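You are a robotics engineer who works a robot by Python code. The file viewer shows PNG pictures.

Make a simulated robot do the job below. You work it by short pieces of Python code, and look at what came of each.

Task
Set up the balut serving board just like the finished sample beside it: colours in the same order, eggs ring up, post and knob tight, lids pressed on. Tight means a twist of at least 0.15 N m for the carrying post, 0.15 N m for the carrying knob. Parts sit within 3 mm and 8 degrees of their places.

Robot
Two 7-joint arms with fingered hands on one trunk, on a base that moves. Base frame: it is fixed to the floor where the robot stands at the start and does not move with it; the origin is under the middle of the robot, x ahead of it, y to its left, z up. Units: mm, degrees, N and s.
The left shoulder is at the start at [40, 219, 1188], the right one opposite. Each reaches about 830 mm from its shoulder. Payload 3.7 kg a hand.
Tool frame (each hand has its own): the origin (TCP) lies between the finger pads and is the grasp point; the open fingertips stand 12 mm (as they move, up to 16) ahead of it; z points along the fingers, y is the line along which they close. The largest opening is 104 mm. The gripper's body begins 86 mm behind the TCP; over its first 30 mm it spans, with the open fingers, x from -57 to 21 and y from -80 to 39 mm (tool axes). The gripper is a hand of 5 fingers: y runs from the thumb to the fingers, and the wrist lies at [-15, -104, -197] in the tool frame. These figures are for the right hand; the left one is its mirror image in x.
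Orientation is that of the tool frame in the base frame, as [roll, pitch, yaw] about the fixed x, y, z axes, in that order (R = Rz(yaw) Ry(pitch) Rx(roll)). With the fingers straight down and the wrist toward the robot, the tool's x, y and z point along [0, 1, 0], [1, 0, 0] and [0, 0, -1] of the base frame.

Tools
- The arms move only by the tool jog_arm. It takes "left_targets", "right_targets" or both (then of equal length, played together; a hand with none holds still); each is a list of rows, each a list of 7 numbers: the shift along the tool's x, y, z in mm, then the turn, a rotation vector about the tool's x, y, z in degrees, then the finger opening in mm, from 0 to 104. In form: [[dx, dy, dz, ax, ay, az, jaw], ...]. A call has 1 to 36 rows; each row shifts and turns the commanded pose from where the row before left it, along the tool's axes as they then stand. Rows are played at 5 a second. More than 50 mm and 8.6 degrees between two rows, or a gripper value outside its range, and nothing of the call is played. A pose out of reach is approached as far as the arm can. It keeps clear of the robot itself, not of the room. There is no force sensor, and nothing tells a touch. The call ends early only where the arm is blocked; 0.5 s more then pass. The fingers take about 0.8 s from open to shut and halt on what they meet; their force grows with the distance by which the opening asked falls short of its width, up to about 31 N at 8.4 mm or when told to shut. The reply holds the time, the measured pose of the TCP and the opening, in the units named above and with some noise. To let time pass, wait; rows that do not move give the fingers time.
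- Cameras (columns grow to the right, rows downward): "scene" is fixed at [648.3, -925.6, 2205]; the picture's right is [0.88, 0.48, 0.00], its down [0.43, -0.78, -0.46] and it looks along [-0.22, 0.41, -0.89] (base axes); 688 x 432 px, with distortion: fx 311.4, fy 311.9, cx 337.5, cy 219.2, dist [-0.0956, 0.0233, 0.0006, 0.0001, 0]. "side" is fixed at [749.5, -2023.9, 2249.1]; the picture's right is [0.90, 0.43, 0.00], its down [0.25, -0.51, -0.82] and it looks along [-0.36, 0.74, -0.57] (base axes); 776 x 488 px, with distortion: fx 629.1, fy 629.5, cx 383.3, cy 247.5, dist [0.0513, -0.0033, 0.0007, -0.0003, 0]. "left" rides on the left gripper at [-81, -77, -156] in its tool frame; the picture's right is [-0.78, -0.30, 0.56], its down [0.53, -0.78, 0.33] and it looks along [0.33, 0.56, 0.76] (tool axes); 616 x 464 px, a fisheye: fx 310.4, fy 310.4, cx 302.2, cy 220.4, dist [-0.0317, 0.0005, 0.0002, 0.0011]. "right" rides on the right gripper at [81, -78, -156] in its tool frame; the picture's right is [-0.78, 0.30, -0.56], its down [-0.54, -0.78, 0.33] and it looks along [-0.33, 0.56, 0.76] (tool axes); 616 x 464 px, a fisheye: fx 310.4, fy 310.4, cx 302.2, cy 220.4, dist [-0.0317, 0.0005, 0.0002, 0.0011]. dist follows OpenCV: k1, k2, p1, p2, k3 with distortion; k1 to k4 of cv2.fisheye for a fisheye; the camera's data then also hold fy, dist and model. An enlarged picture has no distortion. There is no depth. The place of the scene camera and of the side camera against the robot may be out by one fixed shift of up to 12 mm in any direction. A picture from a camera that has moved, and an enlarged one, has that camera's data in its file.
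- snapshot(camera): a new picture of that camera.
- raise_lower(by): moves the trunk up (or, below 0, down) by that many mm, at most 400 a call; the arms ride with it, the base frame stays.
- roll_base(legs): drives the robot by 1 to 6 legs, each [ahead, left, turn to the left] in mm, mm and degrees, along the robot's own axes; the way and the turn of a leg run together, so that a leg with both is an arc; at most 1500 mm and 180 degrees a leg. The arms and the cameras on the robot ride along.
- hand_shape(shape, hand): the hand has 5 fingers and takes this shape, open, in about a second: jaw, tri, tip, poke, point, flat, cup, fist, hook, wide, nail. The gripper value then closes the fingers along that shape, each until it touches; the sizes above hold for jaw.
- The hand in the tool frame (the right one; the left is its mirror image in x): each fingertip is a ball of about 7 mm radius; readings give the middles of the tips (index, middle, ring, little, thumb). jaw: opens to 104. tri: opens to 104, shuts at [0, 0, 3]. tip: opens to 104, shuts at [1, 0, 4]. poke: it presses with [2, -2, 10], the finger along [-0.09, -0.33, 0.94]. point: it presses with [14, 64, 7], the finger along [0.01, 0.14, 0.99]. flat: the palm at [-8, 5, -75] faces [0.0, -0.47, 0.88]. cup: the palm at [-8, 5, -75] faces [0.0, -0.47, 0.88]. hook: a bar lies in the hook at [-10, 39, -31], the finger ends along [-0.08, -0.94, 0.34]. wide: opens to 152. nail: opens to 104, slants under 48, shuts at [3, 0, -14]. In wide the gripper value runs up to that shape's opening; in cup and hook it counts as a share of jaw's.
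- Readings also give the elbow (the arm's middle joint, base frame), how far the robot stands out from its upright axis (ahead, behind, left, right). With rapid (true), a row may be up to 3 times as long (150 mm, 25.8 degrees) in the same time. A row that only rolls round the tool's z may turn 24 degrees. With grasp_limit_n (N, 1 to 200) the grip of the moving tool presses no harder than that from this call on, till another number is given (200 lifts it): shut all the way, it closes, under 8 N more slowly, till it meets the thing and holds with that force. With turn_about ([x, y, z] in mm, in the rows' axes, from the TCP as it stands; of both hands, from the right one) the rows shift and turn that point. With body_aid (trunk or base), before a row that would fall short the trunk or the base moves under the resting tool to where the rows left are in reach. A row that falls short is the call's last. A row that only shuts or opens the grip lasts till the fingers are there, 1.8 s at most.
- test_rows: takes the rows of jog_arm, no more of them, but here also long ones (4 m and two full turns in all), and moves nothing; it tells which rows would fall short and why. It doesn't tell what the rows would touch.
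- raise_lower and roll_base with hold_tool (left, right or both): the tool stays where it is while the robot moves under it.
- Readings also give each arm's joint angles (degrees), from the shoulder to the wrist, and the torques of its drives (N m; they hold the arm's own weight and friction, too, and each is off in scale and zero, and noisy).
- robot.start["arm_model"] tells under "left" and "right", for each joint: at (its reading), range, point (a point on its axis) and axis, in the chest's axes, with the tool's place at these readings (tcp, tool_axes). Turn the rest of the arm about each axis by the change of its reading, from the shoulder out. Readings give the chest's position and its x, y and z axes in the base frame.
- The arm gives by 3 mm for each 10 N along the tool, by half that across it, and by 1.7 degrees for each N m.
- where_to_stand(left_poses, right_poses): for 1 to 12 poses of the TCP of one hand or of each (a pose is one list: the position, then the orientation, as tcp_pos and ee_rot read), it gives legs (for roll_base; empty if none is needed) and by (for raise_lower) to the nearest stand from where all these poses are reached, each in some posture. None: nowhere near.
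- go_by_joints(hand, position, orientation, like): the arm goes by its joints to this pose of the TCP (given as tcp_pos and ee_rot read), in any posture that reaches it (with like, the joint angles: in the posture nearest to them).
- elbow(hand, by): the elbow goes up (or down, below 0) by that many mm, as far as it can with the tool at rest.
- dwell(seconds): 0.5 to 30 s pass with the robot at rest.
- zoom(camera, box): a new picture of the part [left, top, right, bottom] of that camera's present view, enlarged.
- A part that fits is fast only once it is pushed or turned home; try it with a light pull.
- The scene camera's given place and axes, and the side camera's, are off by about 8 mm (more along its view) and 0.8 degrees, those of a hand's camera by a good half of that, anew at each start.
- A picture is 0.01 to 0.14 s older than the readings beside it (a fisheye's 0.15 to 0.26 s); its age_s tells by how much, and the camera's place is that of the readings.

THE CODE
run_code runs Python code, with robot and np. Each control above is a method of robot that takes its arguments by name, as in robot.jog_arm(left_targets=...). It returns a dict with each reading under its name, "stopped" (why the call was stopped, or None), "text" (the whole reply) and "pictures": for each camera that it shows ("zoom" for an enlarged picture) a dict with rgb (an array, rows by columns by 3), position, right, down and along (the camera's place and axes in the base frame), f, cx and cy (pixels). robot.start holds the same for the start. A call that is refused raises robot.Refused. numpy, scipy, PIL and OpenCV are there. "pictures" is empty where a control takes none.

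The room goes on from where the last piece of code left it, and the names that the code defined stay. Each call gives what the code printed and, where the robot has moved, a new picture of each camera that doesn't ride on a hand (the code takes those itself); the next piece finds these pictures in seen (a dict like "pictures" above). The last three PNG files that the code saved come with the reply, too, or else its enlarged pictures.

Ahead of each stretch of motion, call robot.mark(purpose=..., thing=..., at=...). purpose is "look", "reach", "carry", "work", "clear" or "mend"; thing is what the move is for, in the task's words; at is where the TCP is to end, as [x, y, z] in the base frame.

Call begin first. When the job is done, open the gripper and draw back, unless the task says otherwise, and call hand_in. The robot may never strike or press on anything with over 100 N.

Request:
begin()

```text
The code runs in /workdir/runs/start0.
time_s: 0.0
left_tcp_pos: [437.1, 240.9, 1100.1]
left_ee_rot: [180.0, 0.1, 90.0]
left_opening: 103.5
left_shape: jaw
left_fingertips: [[-6.3, 57.9, 3.1], [11.1, 58.7, 3.5], [27.6, 59.5, -0.2], [42.9, 56.5, -19.1], [-0.1, -58.5, 1.3]]
left_joint angles: [73.2, 58.0, -44.9, 126.3, 66.9, -101.5, 55.1]
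left_joint torques: [10.47, 2.32, 5.92, -0.65, -0.48, 0.47, 0.04]
left_elbow: [216.5, 479.2, 1151.3]
right_tcp_pos: [353.3, -70.1, 1145.9]
right_ee_rot: [-179.9, 0.0, 90.1]
right_opening: 103.6
right_shape: jaw
right_fingertips: [[5.4, 58.2, 3.3], [-11.6, 58.9, 3.7], [-28.0, 58.8, -0.3], [-42.7, 56.6, -19.1], [0.0, -58.9, 1.5]]
right_joint angles: [111.1, 31.9, -73.7, 130.7, -95.4, 104.5, -83.9]
right_joint torques: [11.29, -0.27, 4.78, -1.65, -0.67, 0.05, -0.04]
right_elbow: [301.2, -371.5, 1294.0]
trunk travel left (down, up): [-425.0, 46.0]
robot x, y, heading: [-3.1, -2.7, -0.2]
stands out: [512.0, 326.0, 558.0, 438.0]
chest position: [3.1, 0.1, 1187.8]
chest axes: [[1.0, 0.0, -0.0019], [0.0, 1.0, -0.0008], [0.0019, 0.0008, 1.0]]
at 0 s; pictures: scene, side
```

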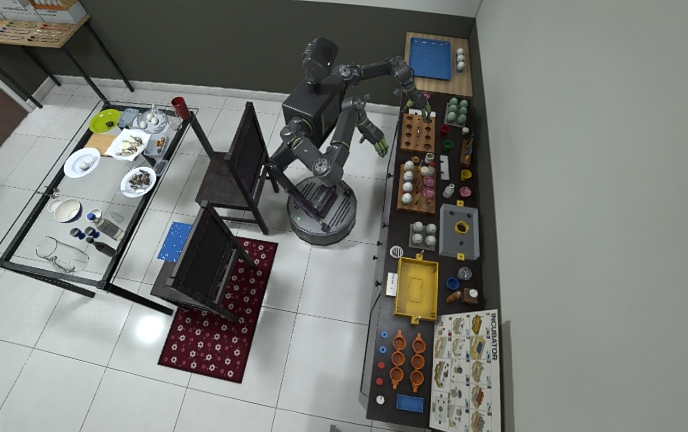

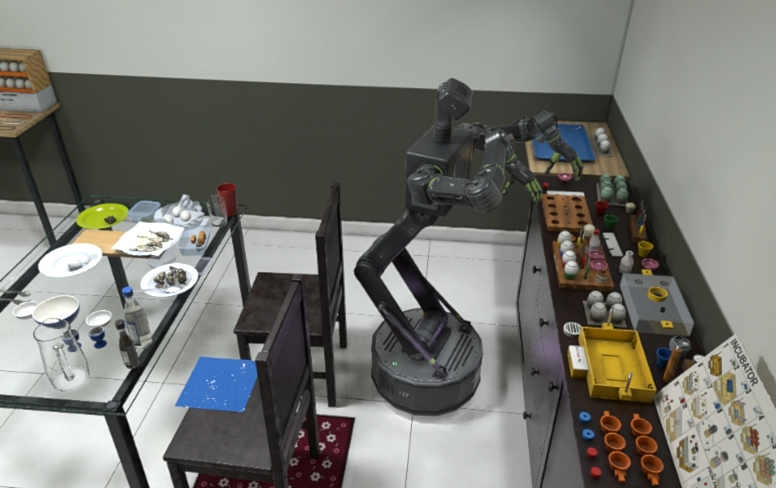

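```python
import numpy as np, cv2, json
from PIL import Image
print(robot.start.keys())
print(robot.start['arm_model'])
def save(p,name):
    Image.fromarray(np.asarray(p['rgb']).astype(np.uint8)).save(name)
r=robot.zoom(camera='scene',box=[385,80,495,225]); z1=r['pictures']['zoom']; save(z1,'z1.png'); print({k:v for k,v in z1.items() if k!='rgb'}, z1['rgb'].shape)
r=robot.zoom(camera='side',box=[525,165,675,305]); z2=r['pictures']['zoom']; save(z2,'z2.png'); print({k:v for k,v in z2.items() if k!='rgb'}, z2['rgb'].shape)
```

```text
dict_keys(['stopped', 'text', 'time_s', 'left_tcp_pos', 'left_ee_rot', 'left_opening', 'left_shape', 'left_fingertips', 'left_joint angles', 'left_joint torques', 'left_elbow', 'right_tcp_pos', 'right_ee_rot', 'right_opening', 'right_shape', 'right_fingertips', 'right_joint angles', 'right_joint torques', 'right_elbow', 'trunk travel left (down, up)', 'robot x, y, heading', 'stands out', 'chest position', 'chest axes', 'pictures', 'arm_model'])
{'left': {'at': [73.16, 58.04, -44.93, 126.3, 66.9, -101.5, 55.12], 'range': [[-66.0, 170.0], [-23.0, 147.0], [-147.0, 147.0], [2.0, 144.0], [-164.0, 164.0], [-115.0, 115.0], [-172.0, 172.0]], 'point': [[37.8, 149.6, 0.8], [37.8, 218.2, 0.8], [86.0, 298.9, -13.6], [214.1, 479.8, -37.2], [262.1, 413.7, 12.9], [327.1, 253.7, 111.9], [360.4, 253.7, 68.1]], 'axis': [[0.0, -1.0, -0.0008], [0.2879, -0.0008, 0.9577], [-0.507, -0.8485, 0.1517], [0.3719, -0.3741, -0.8495], [-0.3266, 0.8039, -0.497], [-0.6534, -0.572, -0.4959], [-0.6042, -0.0007, 0.7969]], 'slides': [False, False, False, False, False, False, False], 'tcp': [432.2, 238.8, -85.1], 'tool_axes': [[-0.0006, 1.0, 0.0005], [1.0, 0.0006, 0.0029], [0.0029, 0.0005, -1.0]]}, 'right': {'at': [111.09, 31.95, -73.73, 130.69, -95.44, 104.47, -83.89], 'range':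 [[-66.0, 170.0], [-23.0, 147.0], [-147.0, 147.0], [2.0, 144.0], [-164.0, 164.0], [-115.0, 115.0], [-172.0, 172.0]], 'point': [[37.8, -151.6, 0.5], [37.8, -220.1, 0.5], [113.1, -270.5, 29.6], [296.2, -371.8, 106.6], [291.1, -279.0, 130.0], [244.6, -87.4, 157.5], [277.8, -87.3, 113.6]], 'axis': [[0.0, -1.0, -0.0008], [0.3615, 0.0008, -0.9324], [0.7911, -0.5294, 0.3063], [-0.4853, -0.2385, 0.8412], [-0.2335, 0.9625, 0.1381], [-0.7928, -0.1063, -0.6001], [0.6034, 0.0012, -0.7974]], 'slides': [False, False, False, False, False, False, False], 'tcp': [349.5, -72.1, -39.6], 'tool_axes': [[-0.0005, 1.0, 0.0011], [1.0, 0.0005, 0.002], [0.002, 0.0011, -1.0]]}}
{'position': array([ 648.3, -925.6, 2205. ]), 'right': array([0.8754, 0.4834, 0.    ]), 'down': array([ 0.4281, -0.7752, -0.4645]), 'along': array([-0.2245,  0.4066, -0.8856]), 'f': 892.7, 'cx': 39.9, 'cy': 416.2, 'age_s': 0.086} (433, 688, 3)
{'position': array([  749.5, -2023.9,  2249.1]), 'right': array([0.9012, 0.4334, 0.    ]), 'down': array([ 0.246 , -0.5115, -0.8233]), 'along': array([-0.3569,  0.742 , -0.5676]), 'f': 2198.4, 'cx': -363.5, 'cy': 287.2, 'age_s': 0.103} (487, 776, 3)
at 0 s; pictures: z1.png, z2.png
```

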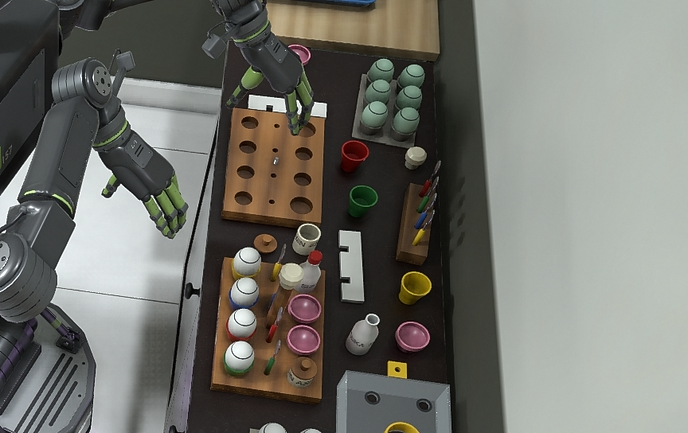

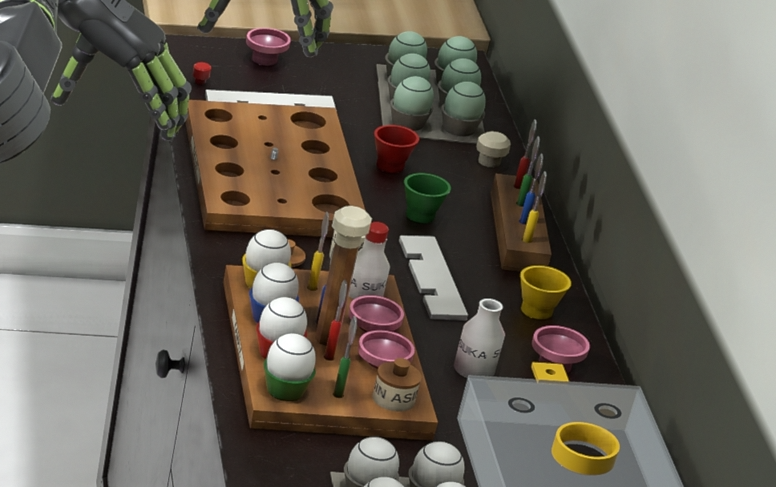

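```python
def zoom(cam,box,name):
    r=robot.zoom(camera=cam,box=box); z=r['pictures']['zoom']; save(z,name); return z
z3=zoom('side',[545,215,635,295],'z3.png')
z4=zoom('scene',[392,150,452,218],'z4.png')
z5=zoom('side',[530,160,630,240],'z5.png')
```

```text
at 0 s; pictures: z3.png, z4.png, z5.png
```

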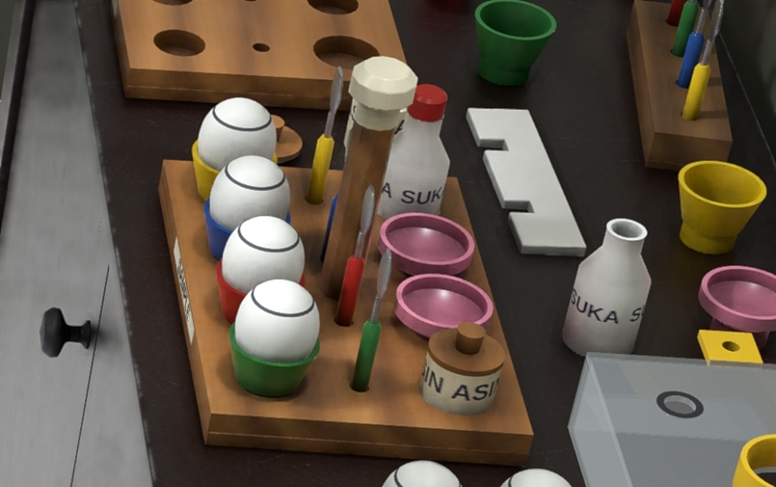

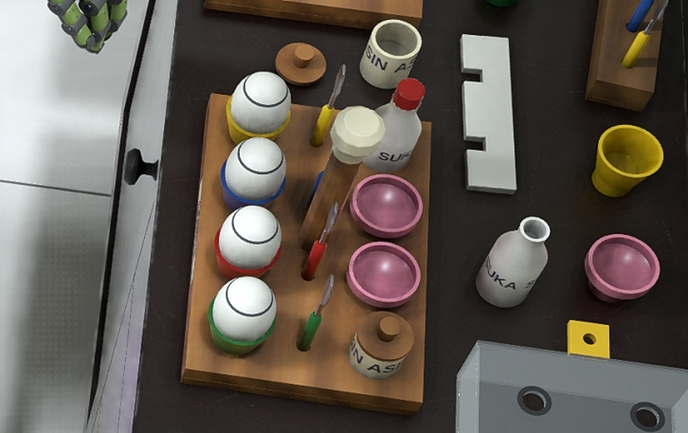

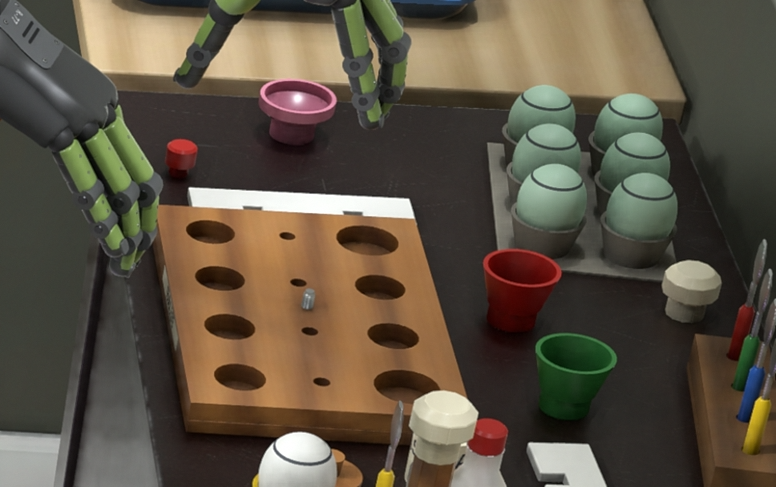

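```python
def snap(cam,name):
    r=robot.snapshot(camera=cam); z=r['pictures'][cam]; save(z,name); return z
l0=snap('left','l0.png'); r0=snap('right','r0.png')
print({k:v for k,v in l0.items() if k!='rgb'})
z6=zoom('side',[530,220,776,488],'z6.png')
```

```text
{'position': array([ 358.7,  159.4, 1255.9]), 'right': array([-0.2955, -0.7767, -0.5562]), 'down': array([-0.7785,  0.5332, -0.3311]), 'along': array([ 0.5538,  0.3352, -0.7622]), 'f': 310.4, 'cx': 302.2, 'cy': 220.4, 'fy': 310.4, 'dist': array([-0.0317,  0.0005,  0.0002,  0.0011]), 'model': 'fisheye', 'age_s': 0.178}
at 0 s; pictures: l0.png, r0.png, z6.png
```

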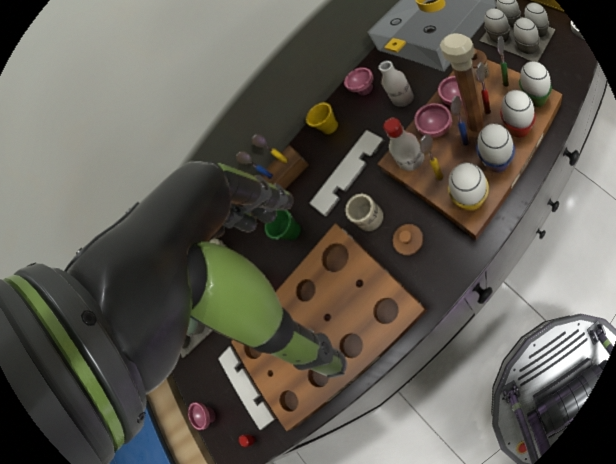

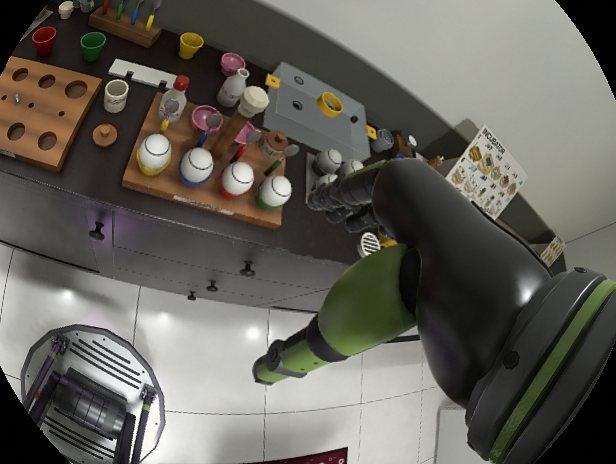

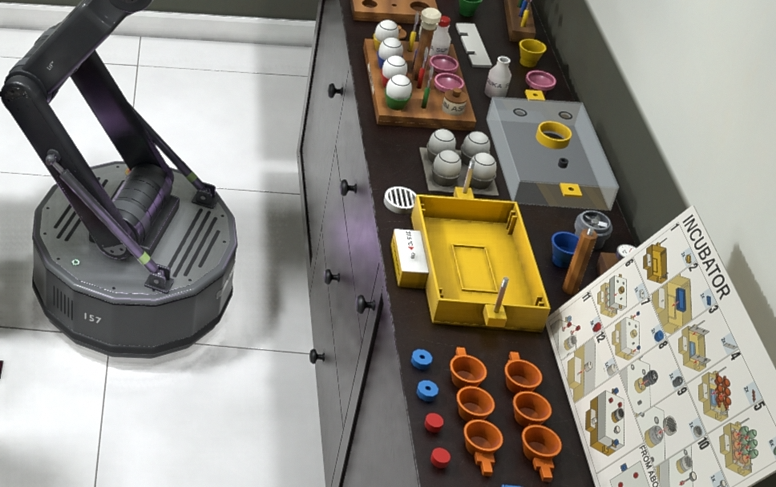

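```python
z7=zoom('side',[640,320,720,385],'z7.png')
z8=zoom('scene',[435,255,490,315],'z8.png')
z9=zoom('side',[560,275,650,345],'z9.png')
```

```text
at 0 s; pictures: z7.png, z8.png, z9.png
```

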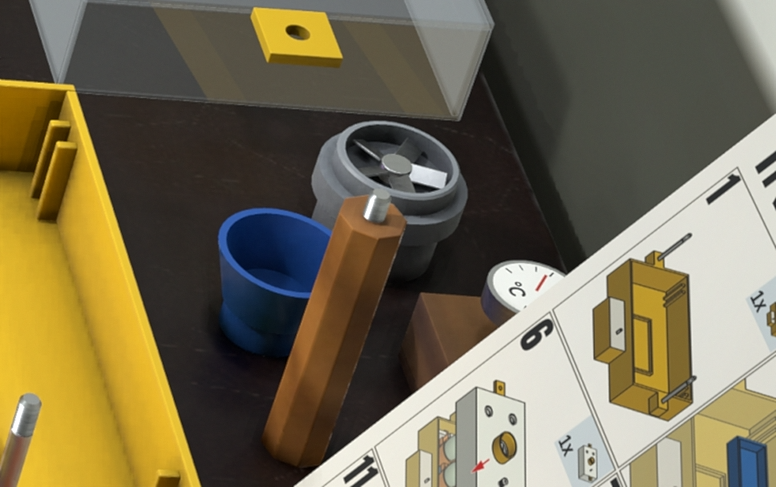

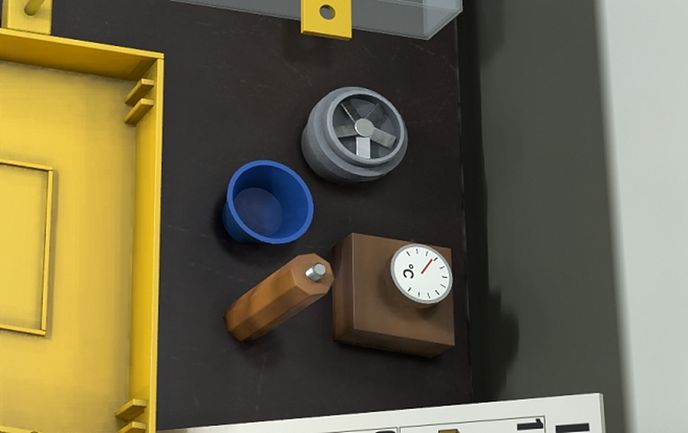

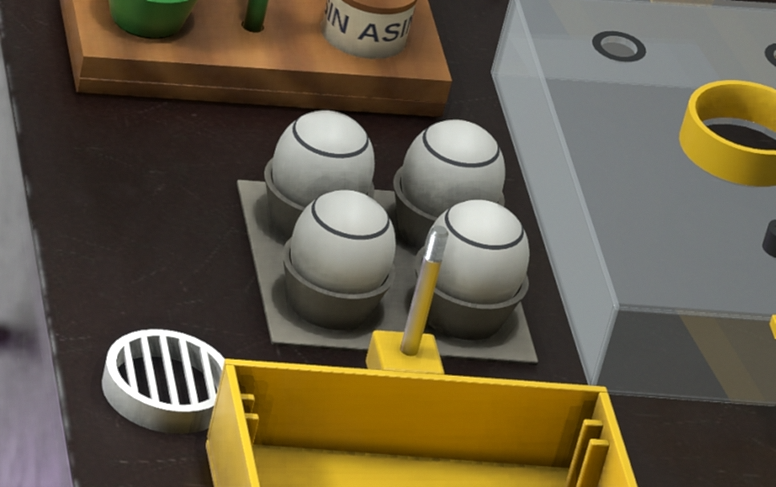

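```python
from scipy.spatial.transform import Rotation as Rot
from scipy.optimize import least_squares
def camR(p): 
    R=np.array([p['right'],p['down'],p['along']],float).T
    U,S,Vt=np.linalg.svd(R); return U@Vt
def undist(p,uv):
    uv=np.atleast_2d(np.array(uv,float))
    K=np.array([[p['f'],0,p['cx']],[0,p.get('fy',p['f']),p['cy']],[0,0,1]],float)
    if p.get('dist') is None: return np.c_[(uv[:,0]-K[0,2])/K[0,0],(uv[:,1]-K[1,2])/K[1,1]]
    if p.get('model')=='fisheye': return cv2.fisheye.undistortPoints(uv.reshape(-1,1,2),K,np.array(p['dist'],float)).reshape(-1,2)
    return cv2.undistortPoints(uv.reshape(-1,1,2),K,np.array(p['dist'],float)).reshape(-1,2)
def ray(p,uv):
    n=undist(p,uv)[0]; d=camR(p)@np.array([n[0],n[1],1.]); return np.array(p['position'],float),d/np.linalg.norm(d)
def proj(p,X):
    X=np.atleast_2d(np.array(X,float)); c=(X-np.array(p['position']))@camR(p)
    K=np.array([[p['f'],0,p['cx']],[0,p.get('fy',p['f']),p['cy']],[0,0,1]],float)
    if p.get('dist') is None: return np.c_[K[0,0]*c[:,0]/c[:,2]+K[0,2],K[1,1]*c[:,1]/c[:,2]+K[1,2]]
    if p.get('model')=='fisheye':
        r=np.hypot(c[:,0],c[:,1]); th=np.arctan2(r,c[:,2]); k=p['dist']; td=th*(1+k[0]*th**2+k[1]*th**4+k[2]*th**6+k[3]*th**8)
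        s=td/np.maximum(r,1e-9); return np.c_[K[0,0]*c[:,0]*s+K[0,2],K[1,1]*c[:,1]*s+K[1,2]]
    return cv2.projectPoints(c,np.zeros(3),np.zeros(3),K,np.array(p['dist'],float))[0].reshape(-1,2)
def tri(obs):
    A=np.zeros((3,3));b=np.zeros(3);rs=[]
    for p,uv in obs:
        o,d=ray(p,uv);M=np.eye(3)-np.outer(d,d);A+=M;b+=M@o;rs.append((o,M))
    X=np.linalg.solve(A,b); return X,[round(float(np.linalg.norm(M@(X-o))),1) for o,M in rs]
def onz(p,uv,z):
    o,d=ray(p,uv); return o+d*(z-o[2])/d[2]
np.set_printoptions(precision=1,suppress=True,linewidth=160)
print(tri([(z1,(276,160)),(z5,(308,297))]))
print(tri([(z4,(183,381)),(z3,(204,433))]))
print(tri([(z4,(421,402)),(z3,(531,433))]))
print(tri([(z8,(319,270)),(z7,(381,194))]))
zl1=zoom('left',[220,210,440,440],'zl1.png'); print({k:v for k,v in zl1.items() if k!='rgb'})
zl2=zoom('left',[370,20,580,240],'zl2.png')
zr1=zoom('right',[110,60,310,235],'zr1.png')
```

```text
(array([437.7, 477.7, 810.4]), [4.2, 4.2])
(array([538.1, -88.7, 811.2]), [0.5, 0.5])
(array([716. , -21.1, 824. ]), [1.2, 1.2])
(array([ 935.6, -405.8,  948.8]), [0.1, 0.1])
{'position': array([ 358.7,  159.4, 1255.9]), 'right': array([-0.3, -0.8, -0.6]), 'down': array([-0.8,  0.5, -0.3]), 'along': array([ 0.6,  0.3, -0.8]), 'f': 610.6, 'cx': 225.2, 'cy': 21.9, 'age_s': 0.178}
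at 0 s; pictures: zl1.png, zl2.png, zr1.png
```

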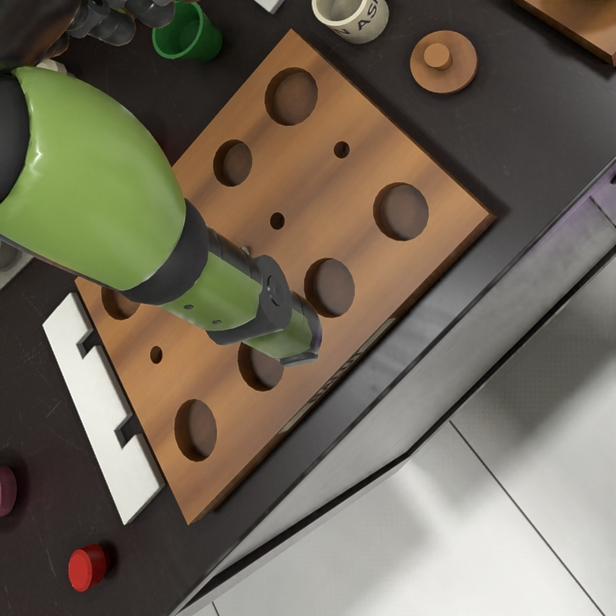

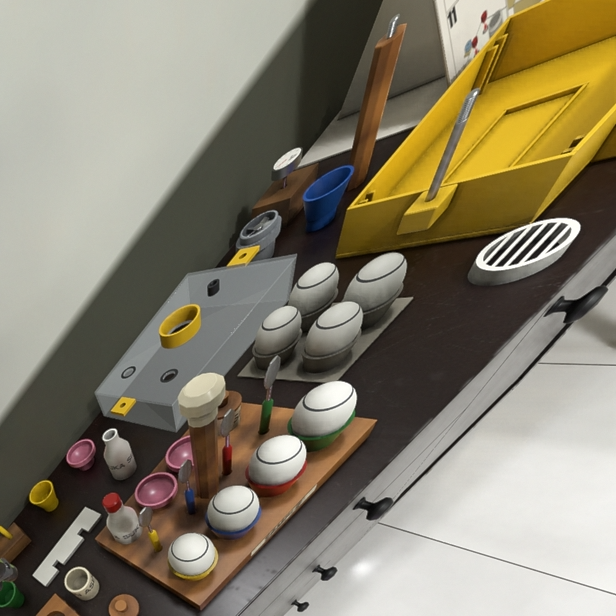

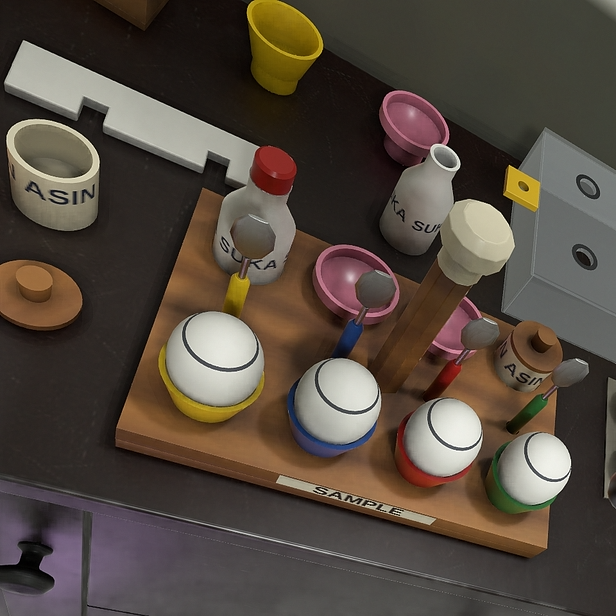

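```python
zr2=zoom('right',[0,50,120,175],'zr2.png')
zs1=zoom('scene',[396,108,442,158],'zs1.png')
zs2=zoom('side',[535,185,600,238],'zs2.png')
print(zr2['f'],zs1['f'],zs2['f'])
```

```text
311.9 2589.5 5808.3
at 0 s; pictures: zr2.png, zs1.png, zs2.png
```

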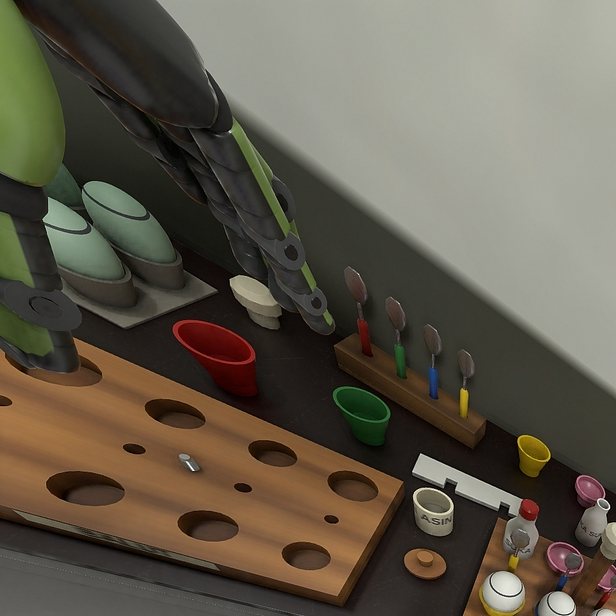

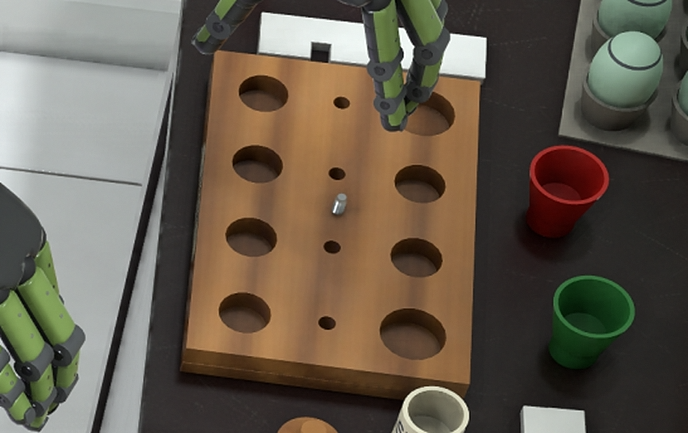

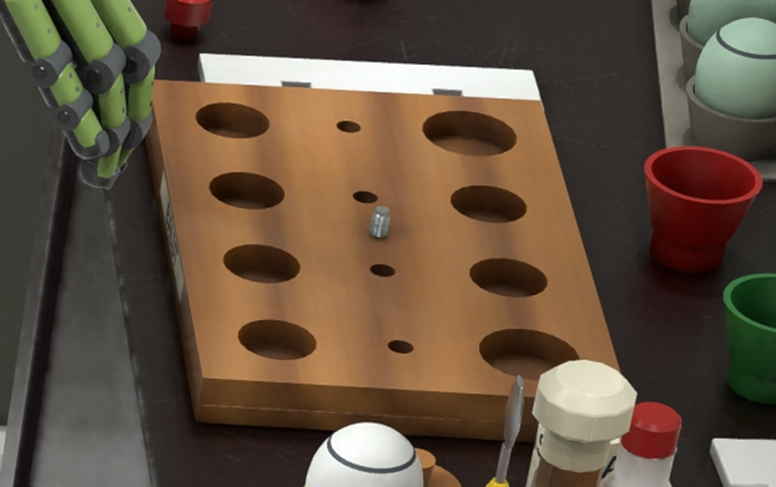

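```python
zs3=zoom('scene',[425,120,485,205],'zs3.png')
zs4=zoom('side',[595,195,665,280],'zs4.png')
zr3=zoom('right',[75,0,260,110],'zr3.png')
```

```text
at 0 s; pictures: zs3.png, zs4.png, zr3.png
```

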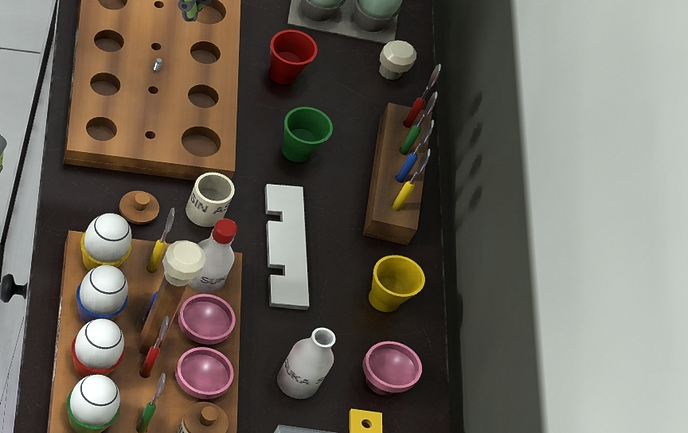

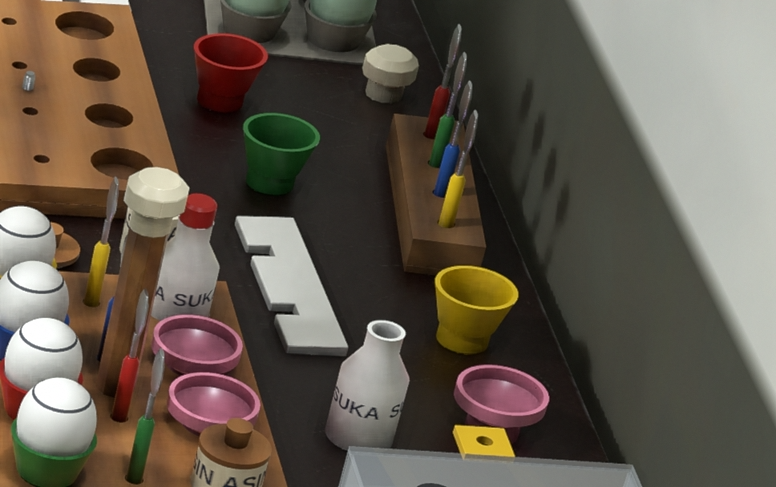

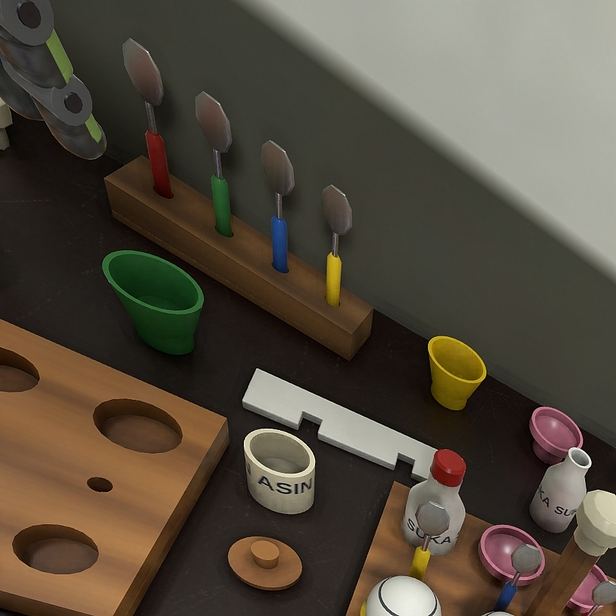

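```python
for p in (z1,z4,z8,zs1,zs3): p['cam']='scene'
for p in (z2,z3,z5,z6,z7,z9,zs2,zs4): p['cam']='side'
for p in (l0,zl1,zl2): p['cam']='left'
for p in (r0,zr1,zr2,zr3): p['cam']='right'
def zoom(cam,box,name=None):
    r=robot.zoom(camera=cam,box=[int(b) for b in box]); z=r['pictures']['zoom']; z['cam']=cam
    z['read']={k:v for k,v in r.items() if k not in('pictures','text')}
    if name: save(z,name)
    return z
def snap(cam,name=None):
    r=robot.snapshot(camera=cam); z=r['pictures'][cam]; z['cam']=cam
    z['read']={k:v for k,v in r.items() if k not in('pictures','text')}
    if name: save(z,name)
    return z
CAL={c:np.zeros(6) for c in ('scene','side','left','right')}
def cor(p,cal=None):
    cal=CAL if cal is None else cal
    d=cal[p['cam']]; R=camR(p); R2=R@Rot.from_rotvec(np.radians(d[3:])).as_matrix()
    q=dict(p); q['position']=np.array(p['position'])+R@d[:3]; q['right'],q['down'],q['along']=R2.T; return q
OBS=[]
def add(p,**kw):
    for k,v in kw.items(): OBS.append((p,k,np.array(v,float)))
add(zs1,C1=(263,93.5),C2=(257.5,163.5),C3=(251,237),C4=(245,313),S1=(342,102.5),S2=(337,174),S3=(332,247),S4=(327,323),B2=(420,183.5),B3=(416,257.5),B4=(412.5,334),FL=(214,51),BL=(481,80),FR=(184,347),BR=(470,384))
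add(zs2,C1=(232.5,120),C2=(246.5,190.5),C3=(261.5,263.5),C4=(277,339.5),S1=(348.5,126.5),S2=(365,197),S3=(382.5,270),S4=(400,346.5),B1=(469,133),B2=(488,204),B3=(508,277.5),FR=(202,378),BL=(541,100))
add(zl1,C1=(195.5,430),C3=(329,287),C4=(401,211.5),S1=(156,354.5),S3=(277.5,220.5),S4=(341.5,149.5),B3=(232.5,163),B4=(291,96),BR=(291,29),FR=(491,215),FL=(188,521))
add(zr2,C2=(85.5,488),C3=(208,524),C4=(306,555.5),S2=(134,449),S3=(243,487.5),S4=(331,519),B2=(175,413.5),B3=(272.5,453),B4=(353,486),BR=(403,481),FR=(341,597))
# rims / tops
add(zs3,green=(307.5,127.5),red=(293.5,47),yellow=(398.5,275.5),dish2=(392,365),bottle=(323,338),jar=(213,188),knob=(398.5,51))
add(zs4,green=(281,131.5),red=(230.5,49.5),yellow=(476,287.5),dish2=(501.5,388.5),bottle=(385.5,330.5),knob=(390.5,55))
add(zr3,green=(153.5,282.5),yellow=(457,359),dish2=(556.5,429),bottle=(578,458),jar=(279,452.5))
add(zr1,bottle=(444,158.5),jar=(53.5,151),dish2=(415,119))
add(zl2,bottle=(111,434),yellow=(42,491),jar=(82,579.5),blue=(329.5,184),post=(395,16),dish2=(81,452))
add(z8,blue=(270,201.5),post=(319,269.5)); add(z7,post=(381,194))
add(z4,sFR=(183,371),sBR=(421,402),sFL=(210,94),sBL=(431,122)); add(z3,sFR=(204,412),sBR=(531,433),sFL=(163,160),sBL=(456,177))
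add(zr1,sFL=(117,428),sBL=(204,188),sFR=(545,549)); add(zl2,sFL=(201,605),sFR=(377,420),sBL=(96,541))
def BA(OBS,extra=None,verbose=True):
    names=sorted({k for p,k,v in OBS}); names=[n for n in names if len({(p['cam'],tuple(np.round(p['position'],-1))) for p,k,v in OBS if k==n})>1]
    obs=[o for o in OBS if o[1] in names]
    X0=np.array([tri([(cor(p),v) for p,k,v in obs if k==n])[0] for n in names])
    cams=list(CAL)
    sig={'scene':[10,10,14,.6,.6,.6],'side':[10,10,14,.6,.6,.6],'left':[3,3,4,.35,.35,.35],'right':[3,3,4,.35,.35,.35]}
    pics={id(p):p for p,k,v in obs}
    grp={i:([names.index(k) for p,k,v in obs if id(p)==i],np.array([v for p,k,v in obs if id(p)==i])) for i in pics}
    flat=[i for i,n in enumerate(names) if n in('C1','C2','C3','C4','S1','S2','S3','S4','B1','B2','B3','B4','FL','FR','BL','BR','sFL','sFR','sBL','sBR')]
    def f(x):
        cal={c:x[6*i:6*i+6] for i,c in enumerate(cams)}; X=x[24:].reshape(-1,3); res=[]
        for i,p in pics.items():
            res.append((proj(cor(p,cal),X[grp[i][0]])-grp[i][1]).ravel())
        for c in cams: res.append(cal[c]/np.array(sig[c]))
        res.append((X[flat,2]-X[flat,2].mean())/0.2)
        if extra: res.append(extra(cal,dict(zip(names,X))))
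        return np.concatenate(res)
    s=least_squares(f,np.r_[np.concatenate([CAL[c] for c in cams]),X0.ravel()],loss='soft_l1',f_scale=1.5)
    cal={c:s.x[6*i:6*i+6] for i,c in enumerate(cams)}; P=dict(zip(names,s.x[24:].reshape(-1,3)))
    if verbose:
        for c in cams: print(c,np.round(cal[c],2).tolist())
        for p,k,v in obs:
            e=proj(cor(p,cal),P[k])[0]-v
            if np.linalg.norm(e)>2: print('res',p['cam'],k,e)
    return cal,P
cal,P=BA(OBS); CAL.update(cal)
for k,v in P.items(): print(k,v)
```

```text
scene [2.18, -0.32, -7.77, -0.72, -0.1, 0.39]
side [10.25, 3.13, -1.11, 0.34, -0.07, 0.07]
left [0.33, 0.18, -4.06, 0.0, 0.22, 0.16]
right [-1.2, -0.14, 1.72, -0.16, 0.05, 0.14]
res right FR [-3.2 -0.5]
res scene green [ 0.3 -2. ]
res left jar [-4.3 -0.2]
res scene sFR [-0.2 -2.5]
res side sFR [3.4 0.2]
res left sFR [3.6 0.1]
res left sBL [-0.5 -2.3]
B2 [500.5 420.1 878.8]
B3 [521.8 358.  878.8]
B4 [543.4 295.7 878.8]
BL [503.4 529.4 878.8]
BR [591.  274.5 878.8]
C1 [375.4 446.6 878.8]
C2 [396.9 384.8 878.7]
C3 [418.4 322.4 878.8]
C4 [439.7 260.  878.8]
FL [331.2 467.8 878.8]
FR [417.  213.6 878.8]
S1 [426.5 464.5 878.8]
S2 [447.9 401.7 878.8]
S3 [469.4 339.7 878.8]
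S4 [490.6 277.7 878.8]
blue [ 916.3 -378.7  896.2]
bottle [742.6  67.4 936.7]
dish2 [818.6 109.1 887.9]
green [639.6 355.8 896.9]
jar [578.9 226.9 896.5]
knob [693.8 515.1 889.7]
post [ 935.3 -441.4  988.6]
red [587.5 453.5 900.1]
sBL [636.3 173.1 878.8]
sBR [722.5 -79.6 878.8]
sFL [463.  113.4 878.8]
sFR [ 548.9 -140.3  878.7]
yellow [789.1 208.3 897.8]
at 0 s; pictures: none, as the robot has not moved
```

```python
def rawpic(cam):
    return {'scene':dict(robot.start['pictures']['scene'],cam='scene'),'side':dict(robot.start['pictures']['side'],cam='side')}[cam]
def zat(base,X,half_mm,name=None):
    q=cor(base); uv=proj(q,X)[0]; d=np.linalg.norm(np.array(X)-q['position']); h=max(6,q['f']*half_mm/d)
    H,W=base['rgb'].shape[:2]
    box=[max(0,uv[0]-h),max(0,uv[1]-h),min(W,uv[0]+h),min(H,uv[1]+h)]
    return zoom(base['cam'],box,name)
SC=rawpic('scene'); SD=rawpic('side')
def sheet(pics,name,cols=2,size=None):
    ims=[np.asarray(p['rgb'] if isinstance(p,dict) else p).astype(np.uint8) for p in pics]
    h=max(i.shape[0] for i in ims); w=max(i.shape[1] for i in ims); rows=(len(ims)+cols-1)//cols
    S=np.zeros((rows*h,cols*w,3),np.uint8)
    for k,i in enumerate(ims): S[(k//cols)*h:(k//cols)*h+i.shape[0],(k%cols)*w:(k%cols)*w+i.shape[1]]=i
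    Image.fromarray(S).save(name)
a1=zat(SD,[350,530,870],90); a2=zat(SD,[720,440,900],110); a3=zat(SD,[780,110,890],100); a4=zat(SD,[590,20,940],110)
sheet([a1,a2,a3,a4],'a.png')
b1=zat(l0,[540,200,880],70); b2=zat(l0,[350,540,870],80); b3=zat(r0,[590,80,930],75); b4=zat(r0,[630,-40,930],75)
sheet([b1,b2,b3,b4],'b.png')
```

```text
at 0 s; pictures: a.png, b.png
```

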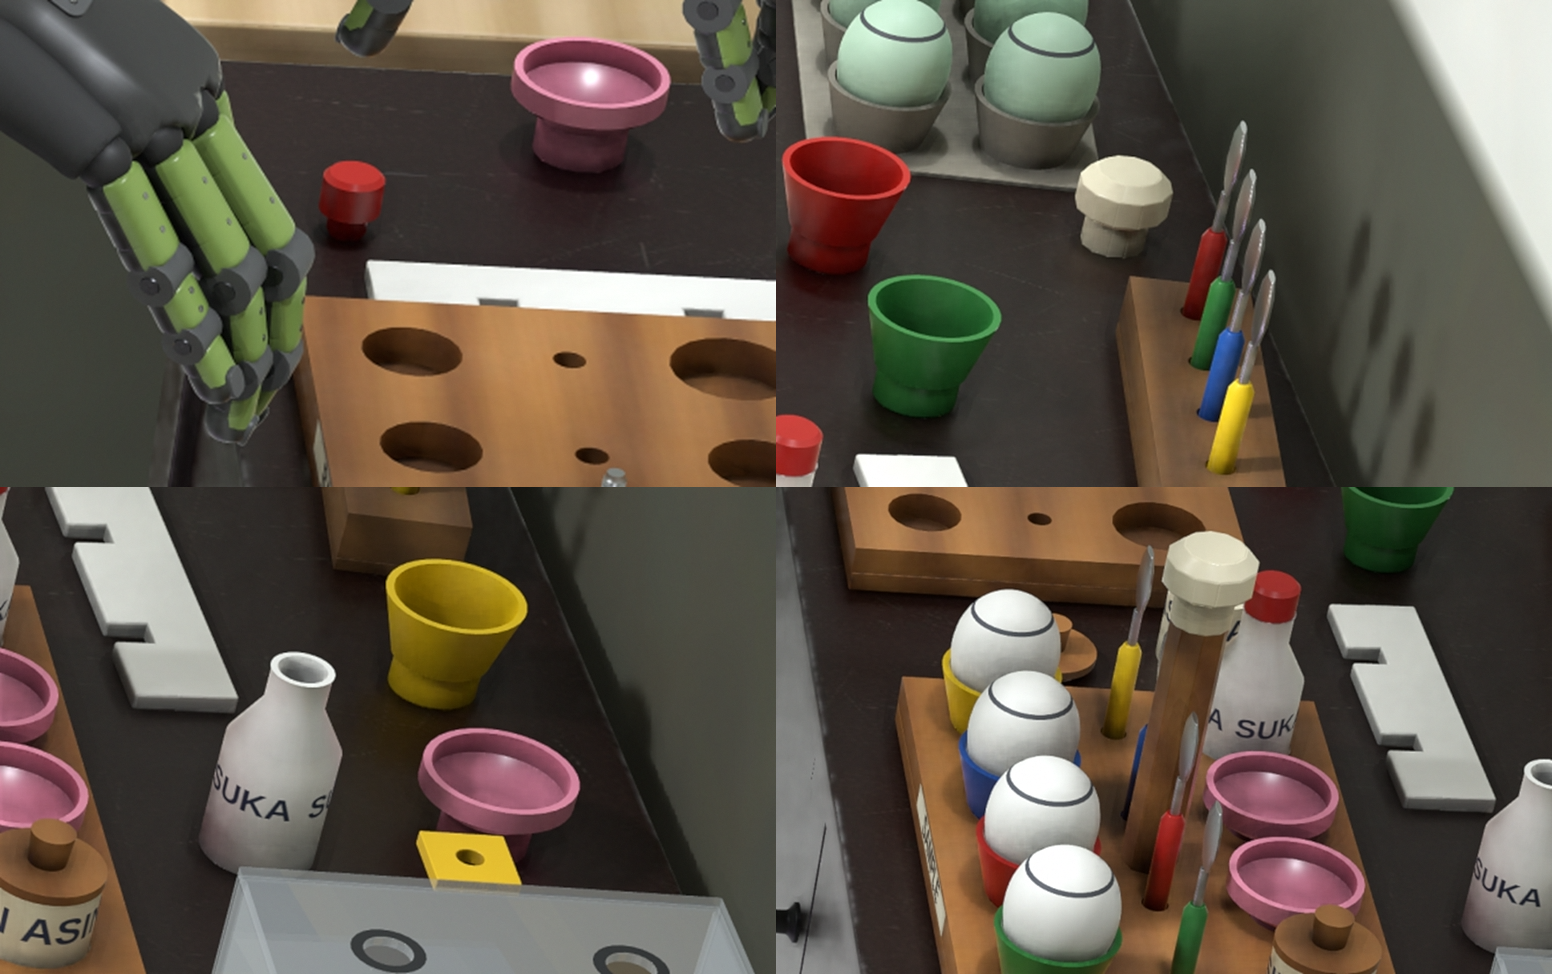

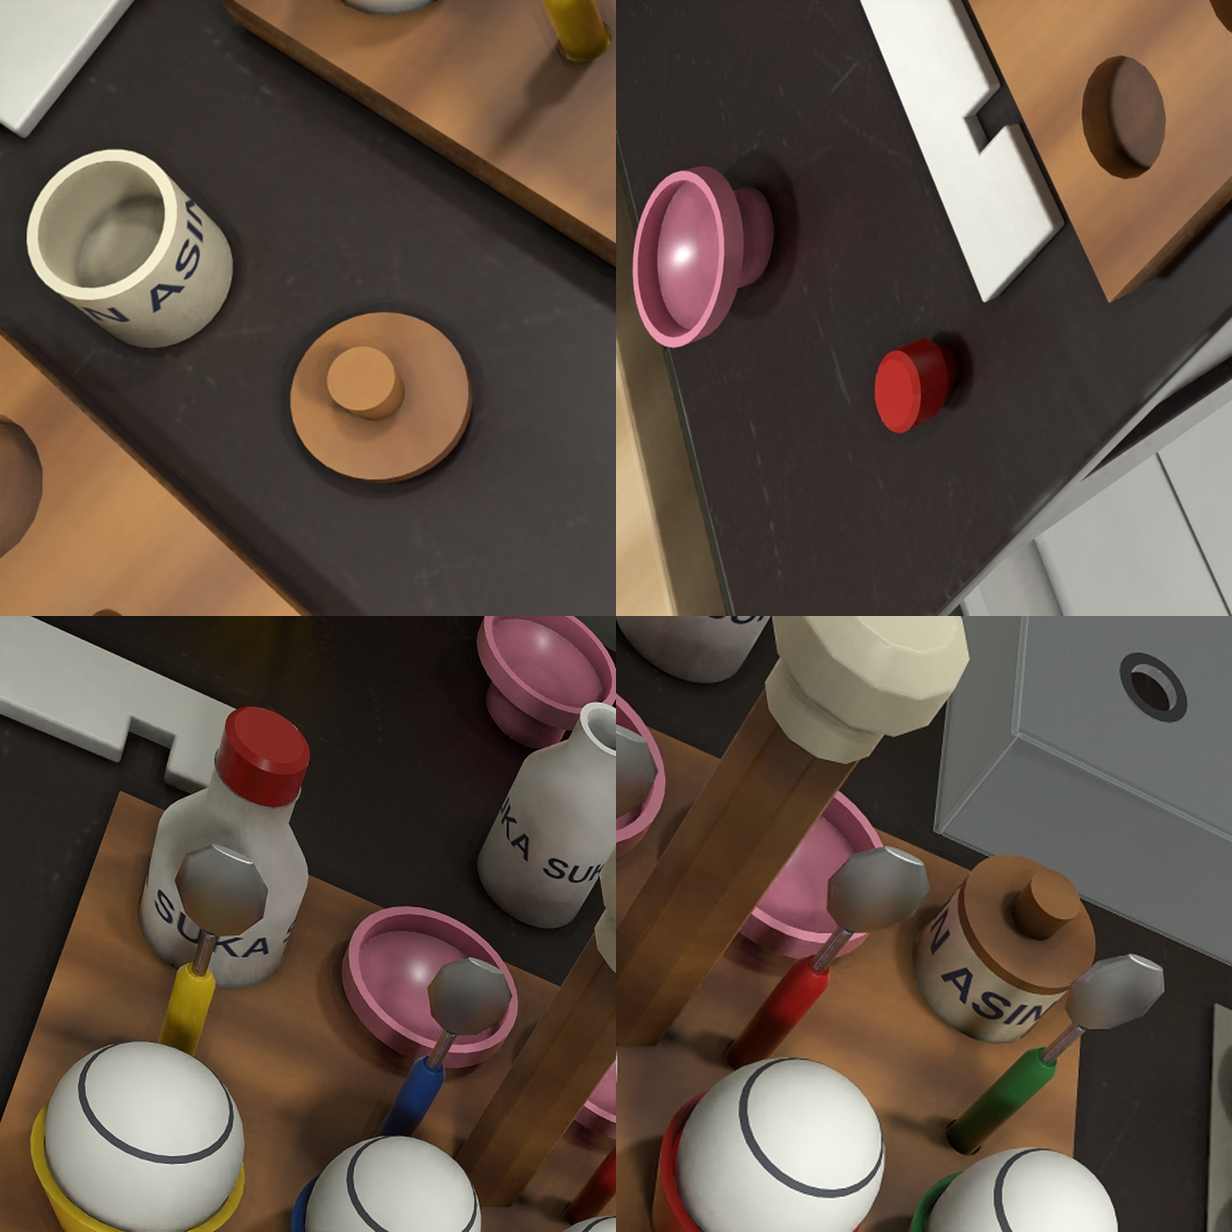

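```python
from scipy.ndimage import map_coordinates, gaussian_filter
def prep(p):
    if '_f' not in p:
        im=np.asarray(p['rgb']).astype(np.float32); im=np.sqrt(im/255.)*255
        p['_f']=np.stack([gaussian_filter(im[...,c],0.8) for c in range(3)],-1)
    return p['_f']
def edges(p,uv,n,w,thr=1.5):
    im=prep(p); H,W=im.shape[:2]; s=np.arange(-w-1,w+1.01,0.5); t=np.c_[-n[:,1],n[:,0]]
    acc=0
    for o in(-1.5,0,1.5):
        Pp=uv[:,None,:]+s[None,:,None]*n[:,None,:]+o*t[:,None,:]
        acc=acc+np.stack([map_coordinates(im[...,c],[Pp[...,1],Pp[...,0]],order=1,mode='nearest') for c in range(3)],-1)/3
    g=np.linalg.norm(acc[:,2:]-acc[:,:-2],axis=-1); ss=s[1:-1]
    pk=np.zeros_like(g); pk[:,1:-1]=g[:,1:-1]*((g[:,1:-1]>=g[:,2:])&(g[:,1:-1]>=g[:,:-2]))
    sc=np.sqrt(pk)*np.exp(-0.5*(ss/(0.8*w))**2)
    k=np.clip(sc.argmax(1),1,len(ss)-2); i=np.arange(len(k)); a,b,c=g[i,k-1],g[i,k],g[i,k+1]
    d=ss[k]+0.5*np.clip(0.5*(a-c)/np.minimum(a-2*b+c,-1e-6),-1,1)
    ok=(pk[i,k]>thr)&(uv[:,0]>3)&(uv[:,0]<W-4)&(uv[:,1]>3)&(uv[:,1]<H-4)
    return uv+d[:,None]*n,ok
def basis(ax):
    ax=np.array(ax,float); ax/=np.linalg.norm(ax); a=np.array([1.,0,0])-ax[0]*ax; a/=np.linalg.norm(a); return a,np.cross(ax,a),ax
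def circ(C,r,ax=(0,0,1),n=72,cam=None,part=None,half=85):
    a,b,z=basis(ax); C=np.array(C,float)
    if part:
        d=cam-C; t0=np.arctan2(d@b,d@a)+(np.pi if part=='far' else 0); t=t0+np.radians(np.linspace(-half,half,max(8,int(n*half/180))))
    else: t=np.linspace(0,2*np.pi,n,endpoint=False)
    return C+r*(np.outer(np.cos(t),a)+np.outer(np.sin(t),b)), np.outer(-np.sin(t),a)+np.outer(np.cos(t),b)
def sil(C,ax,h0,r0,h1,r1,cam,n=10,sides=(1,-1)):
    a,b,z=basis(ax); C=np.array(C,float); d=cam-(C+h0*z); k=(r1-r0)/(h1-h0); rho=np.hypot(d@a,d@b); t0=np.arctan2(d@b,d@a)
    dt=np.arccos(np.clip((r0+k*(d@z))/rho,-1,1)); Ps=[];Ts=[]
    for s in sides:
        e=np.cos(t0+s*dt)*a+np.sin(t0+s*dt)*b; A=C+h0*z+r0*e; B=C+h1*z+r1*e
        Ps.append(A+np.linspace(.08,.92,n)[:,None]*(B-A)); Ts.append(np.tile((B-A)/np.linalg.norm(B-A),(n,1)))
    return np.vstack(Ps),np.vstack(Ts)
def seg(A,B,n=12):
    A=np.array(A,float);B=np.array(B,float); return A+np.linspace(.05,.95,n)[:,None]*(B-A),np.tile((B-A)/np.linalg.norm(B-A),(n,1))
def cat(*cs): return np.vstack([c[0] for c in cs]),np.vstack([c[1] for c in cs])
def efit(pics,model,x0,widths=(10,6,3,2),sig=None,thr=1.5):
    x0=np.array(x0,float); x=x0.copy(); qs=[]
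    for p in pics: prep(p); qs.append(cor(p))
    for w in widths:
        D=[]
        for q in qs:
            X,T=model(x,q['position']); uv=proj(q,X); t=proj(q,X+0.05*T)-uv; t/=np.linalg.norm(t,axis=1)[:,None]+1e-12; n=np.c_[t[:,1],-t[:,0]]
            e,ok=edges(q,uv,n,w,thr); D.append((e,n,ok))
        def f(y):
            r=[(((proj(q,model(y,q['position'])[0])-e)*n).sum(1))[ok] for q,(e,n,ok) in zip(qs,D)]
            if sig is not None: r.append((y-x0)/np.array(sig,float)*0.5)
            return np.concatenate(r)
        x=least_squares(f,x,loss='cauchy',f_scale=max(0.5,w/5),x_scale=1.0).x
    Q=[]
    for q,(e,n,ok) in zip(qs,D):
        r=((proj(q,model(x,q['position'])[0])-e)*n).sum(1); Q.append(round(float((ok&(abs(r)<1.0)).mean()),2))
    return x,Q
def over(p,X,col=(0,255,255),im=None):
    im=np.ascontiguousarray(np.asarray(p['rgb']).astype(np.uint8)).copy() if im is None else im
    for u,v in proj(cor(p),X):
        if abs(u)<5000 and abs(v)<5000: cv2.circle(im,(int(round(u*16)),int(round(v*16))),10,col,-1,cv2.LINE_AA,4)
    return im
def overm(p,model,x,col=(0,255,255),im=None): return over(p,model(np.array(x,float),cor(p)['position'])[0],col,im)
P['B1']=P['B2']*2-P['B3']
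RAD={'C':18.,'S':5.8,'B1':23,'B2':18,'B3':18,'B4':23}
for k in ['C1','C3','C4','S1','S3','S4','B3','B4']:
    out=[]
    for p in (zl1,zs1,zs2,zr2):
        x,Q=efit([p],lambda x,c:circ([x[0],x[1],P[k][2]],x[2]),[P[k][0],P[k][1],RAD.get(k,RAD.get(k[0]))],widths=(5,3,2))
        out.append((np.round(x-[P[k][0],P[k][1],0],1).tolist(),Q[0]))
    print(k,out)
```

```text
C1 [([0.2, 0.5, 17.1], 1.0), ([-0.1, 0.0, 17.0], 1.0), ([0.1, -0.0, 16.9], 1.0), ([0.0, 0.0, 18.0], 0.0)]
C3 [([0.3, -0.1, 17.1], 0.92), ([-0.3, -0.0, 17.0], 1.0), ([-0.1, -0.1, 16.9], 1.0), ([-0.0, -0.1, 17.1], 1.0)]
C4 [([0.5, 0.1, 17.1], 1.0), ([-0.3, 0.2, 17.0], 1.0), ([-0.1, 0.2, 16.9], 1.0), ([-0.1, 0.1, 17.1], 1.0)]
S1 [([0.2, 0.5, 5.4], 1.0), ([-0.2, -0.2, 5.4], 1.0), ([-0.2, -0.2, 5.3], 1.0), ([0.1, -0.5, 5.7], 0.36)]
S3 [([0.4, 0.5, 5.4], 1.0), ([-0.4, 0.3, 5.4], 1.0), ([-0.3, 0.3, 5.3], 1.0), ([0.0, 0.0, 5.4], 1.0)]
S4 [([0.6, 0.3, 5.4], 1.0), ([-0.2, 0.2, 5.4], 1.0), ([-0.1, 0.2, 5.3], 1.0), ([0.1, 0.0, 5.4], 1.0)]
B3 [([0.8, 0.5, 17.0], 1.0), ([-0.1, 0.1, 17.0], 1.0), ([-0.1, 0.2, 16.9], 1.0), ([0.4, -0.2, 17.0], 1.0)]
B4 [([0.8, 0.5, 21.5], 1.0), ([-0.3, 0.3, 21.5], 1.0), ([-0.2, 0.4, 21.4], 0.78), ([0.2, -0.0, 21.5], 1.0)]
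at 0 s; pictures: none, as the robot has not moved
```

```python
Z=np.array([0,0,1.])
def rev(C,ax,prof,cam,full=(),near=(),far=(),sils=()):
    # prof: list of (h,r)
    a=np.array(ax,float); a/=np.linalg.norm(a); C=np.array(C,float); cs=[]
    for i in full: cs.append(circ(C+prof[i][0]*a,prof[i][1],a,n=48))
    for i in near:
        hf=75
        if isinstance(i,tuple): i,hf=i
        cs.append(circ(C+prof[i][0]*a,prof[i][1],a,n=48,cam=cam,part='near',half=hf))
    for i in far: cs.append(circ(C+prof[i][0]*a,prof[i][1],a,n=48,cam=cam,part='far',half=75))
    for i,j in sils: cs.append(sil(C,a,*prof[i],*prof[j],cam,n=6))
    return cat(*cs)
V={}
for k,X,h in [('green',[639.6,355.8,878],45),('yellow',[789,208,878],45),('red',[587.5,453.5,878],45),('dish2',[818.6,109,873],45),('bottle',[742.6,67.4,897],60),('jar',[579,227,878],45),('lid',[498,191,866],40),('knob',[694,515,875],40),('cap',[322,545,866],30),('dish1',[378,641,873],45),('blue',[916,-379,878],45),('post',[935,-441,925],85)]:
    V[k]=[]
    for b in (SC,SD,l0,r0):
        uv=proj(cor(b),X)[0]
        if 0<uv[0]<b['rgb'].shape[1] and 0<uv[1]<b['rgb'].shape[0]:
            V[k].append(zat(b,X,h))
    print(k,[(p['cam'],round(p['f'])) for p in V[k]])
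def small(p,s=0.5): return cv2.resize(np.asarray(p['rgb'] if isinstance(p,dict) else p).astype(np.uint8),None,fx=s,fy=s,interpolation=cv2.INTER_AREA)
sheet([small(p) for k in ['green','yellow','red','dish2','bottle','jar'] for p in V[k]],'a.png',cols=4)
sheet([small(p) for k in ['lid','knob','cap','dish1','blue','post'] for p in V[k]],'b.png',cols=4)
```

```text
green [('scene', 4372), ('side', 9951), ('left', 2298), ('right', 1508)]
yellow [('scene', 4372), ('side', 9951), ('left', 2298), ('right', 2298)]
red [('scene', 4372), ('side', 9951), ('left', 2298), ('right', 448)]
dish2 [('scene', 4372), ('side', 9951), ('left', 2298), ('right', 2298)]
bottle [('scene', 4372), ('side', 9951), ('left', 1871), ('right', 2298)]
jar [('scene', 4372), ('side', 9951), ('left', 2298), ('right', 1853)]
lid [('scene', 4372), ('side', 9951), ('left', 2298), ('right', 1998)]
knob [('scene', 4372), ('side', 9951), ('left', 2298), ('right', 1383)]
cap [('scene', 4372), ('side', 9951), ('left', 2298)]
dish1 [('scene', 4372), ('side', 9951), ('left', 2141)]
blue [('scene', 4372), ('side', 9951), ('right', 2298)]
post [('scene', 3394), ('side', 5945), ('right', 2298)]
at 0 s; pictures: a.png, b.png
```

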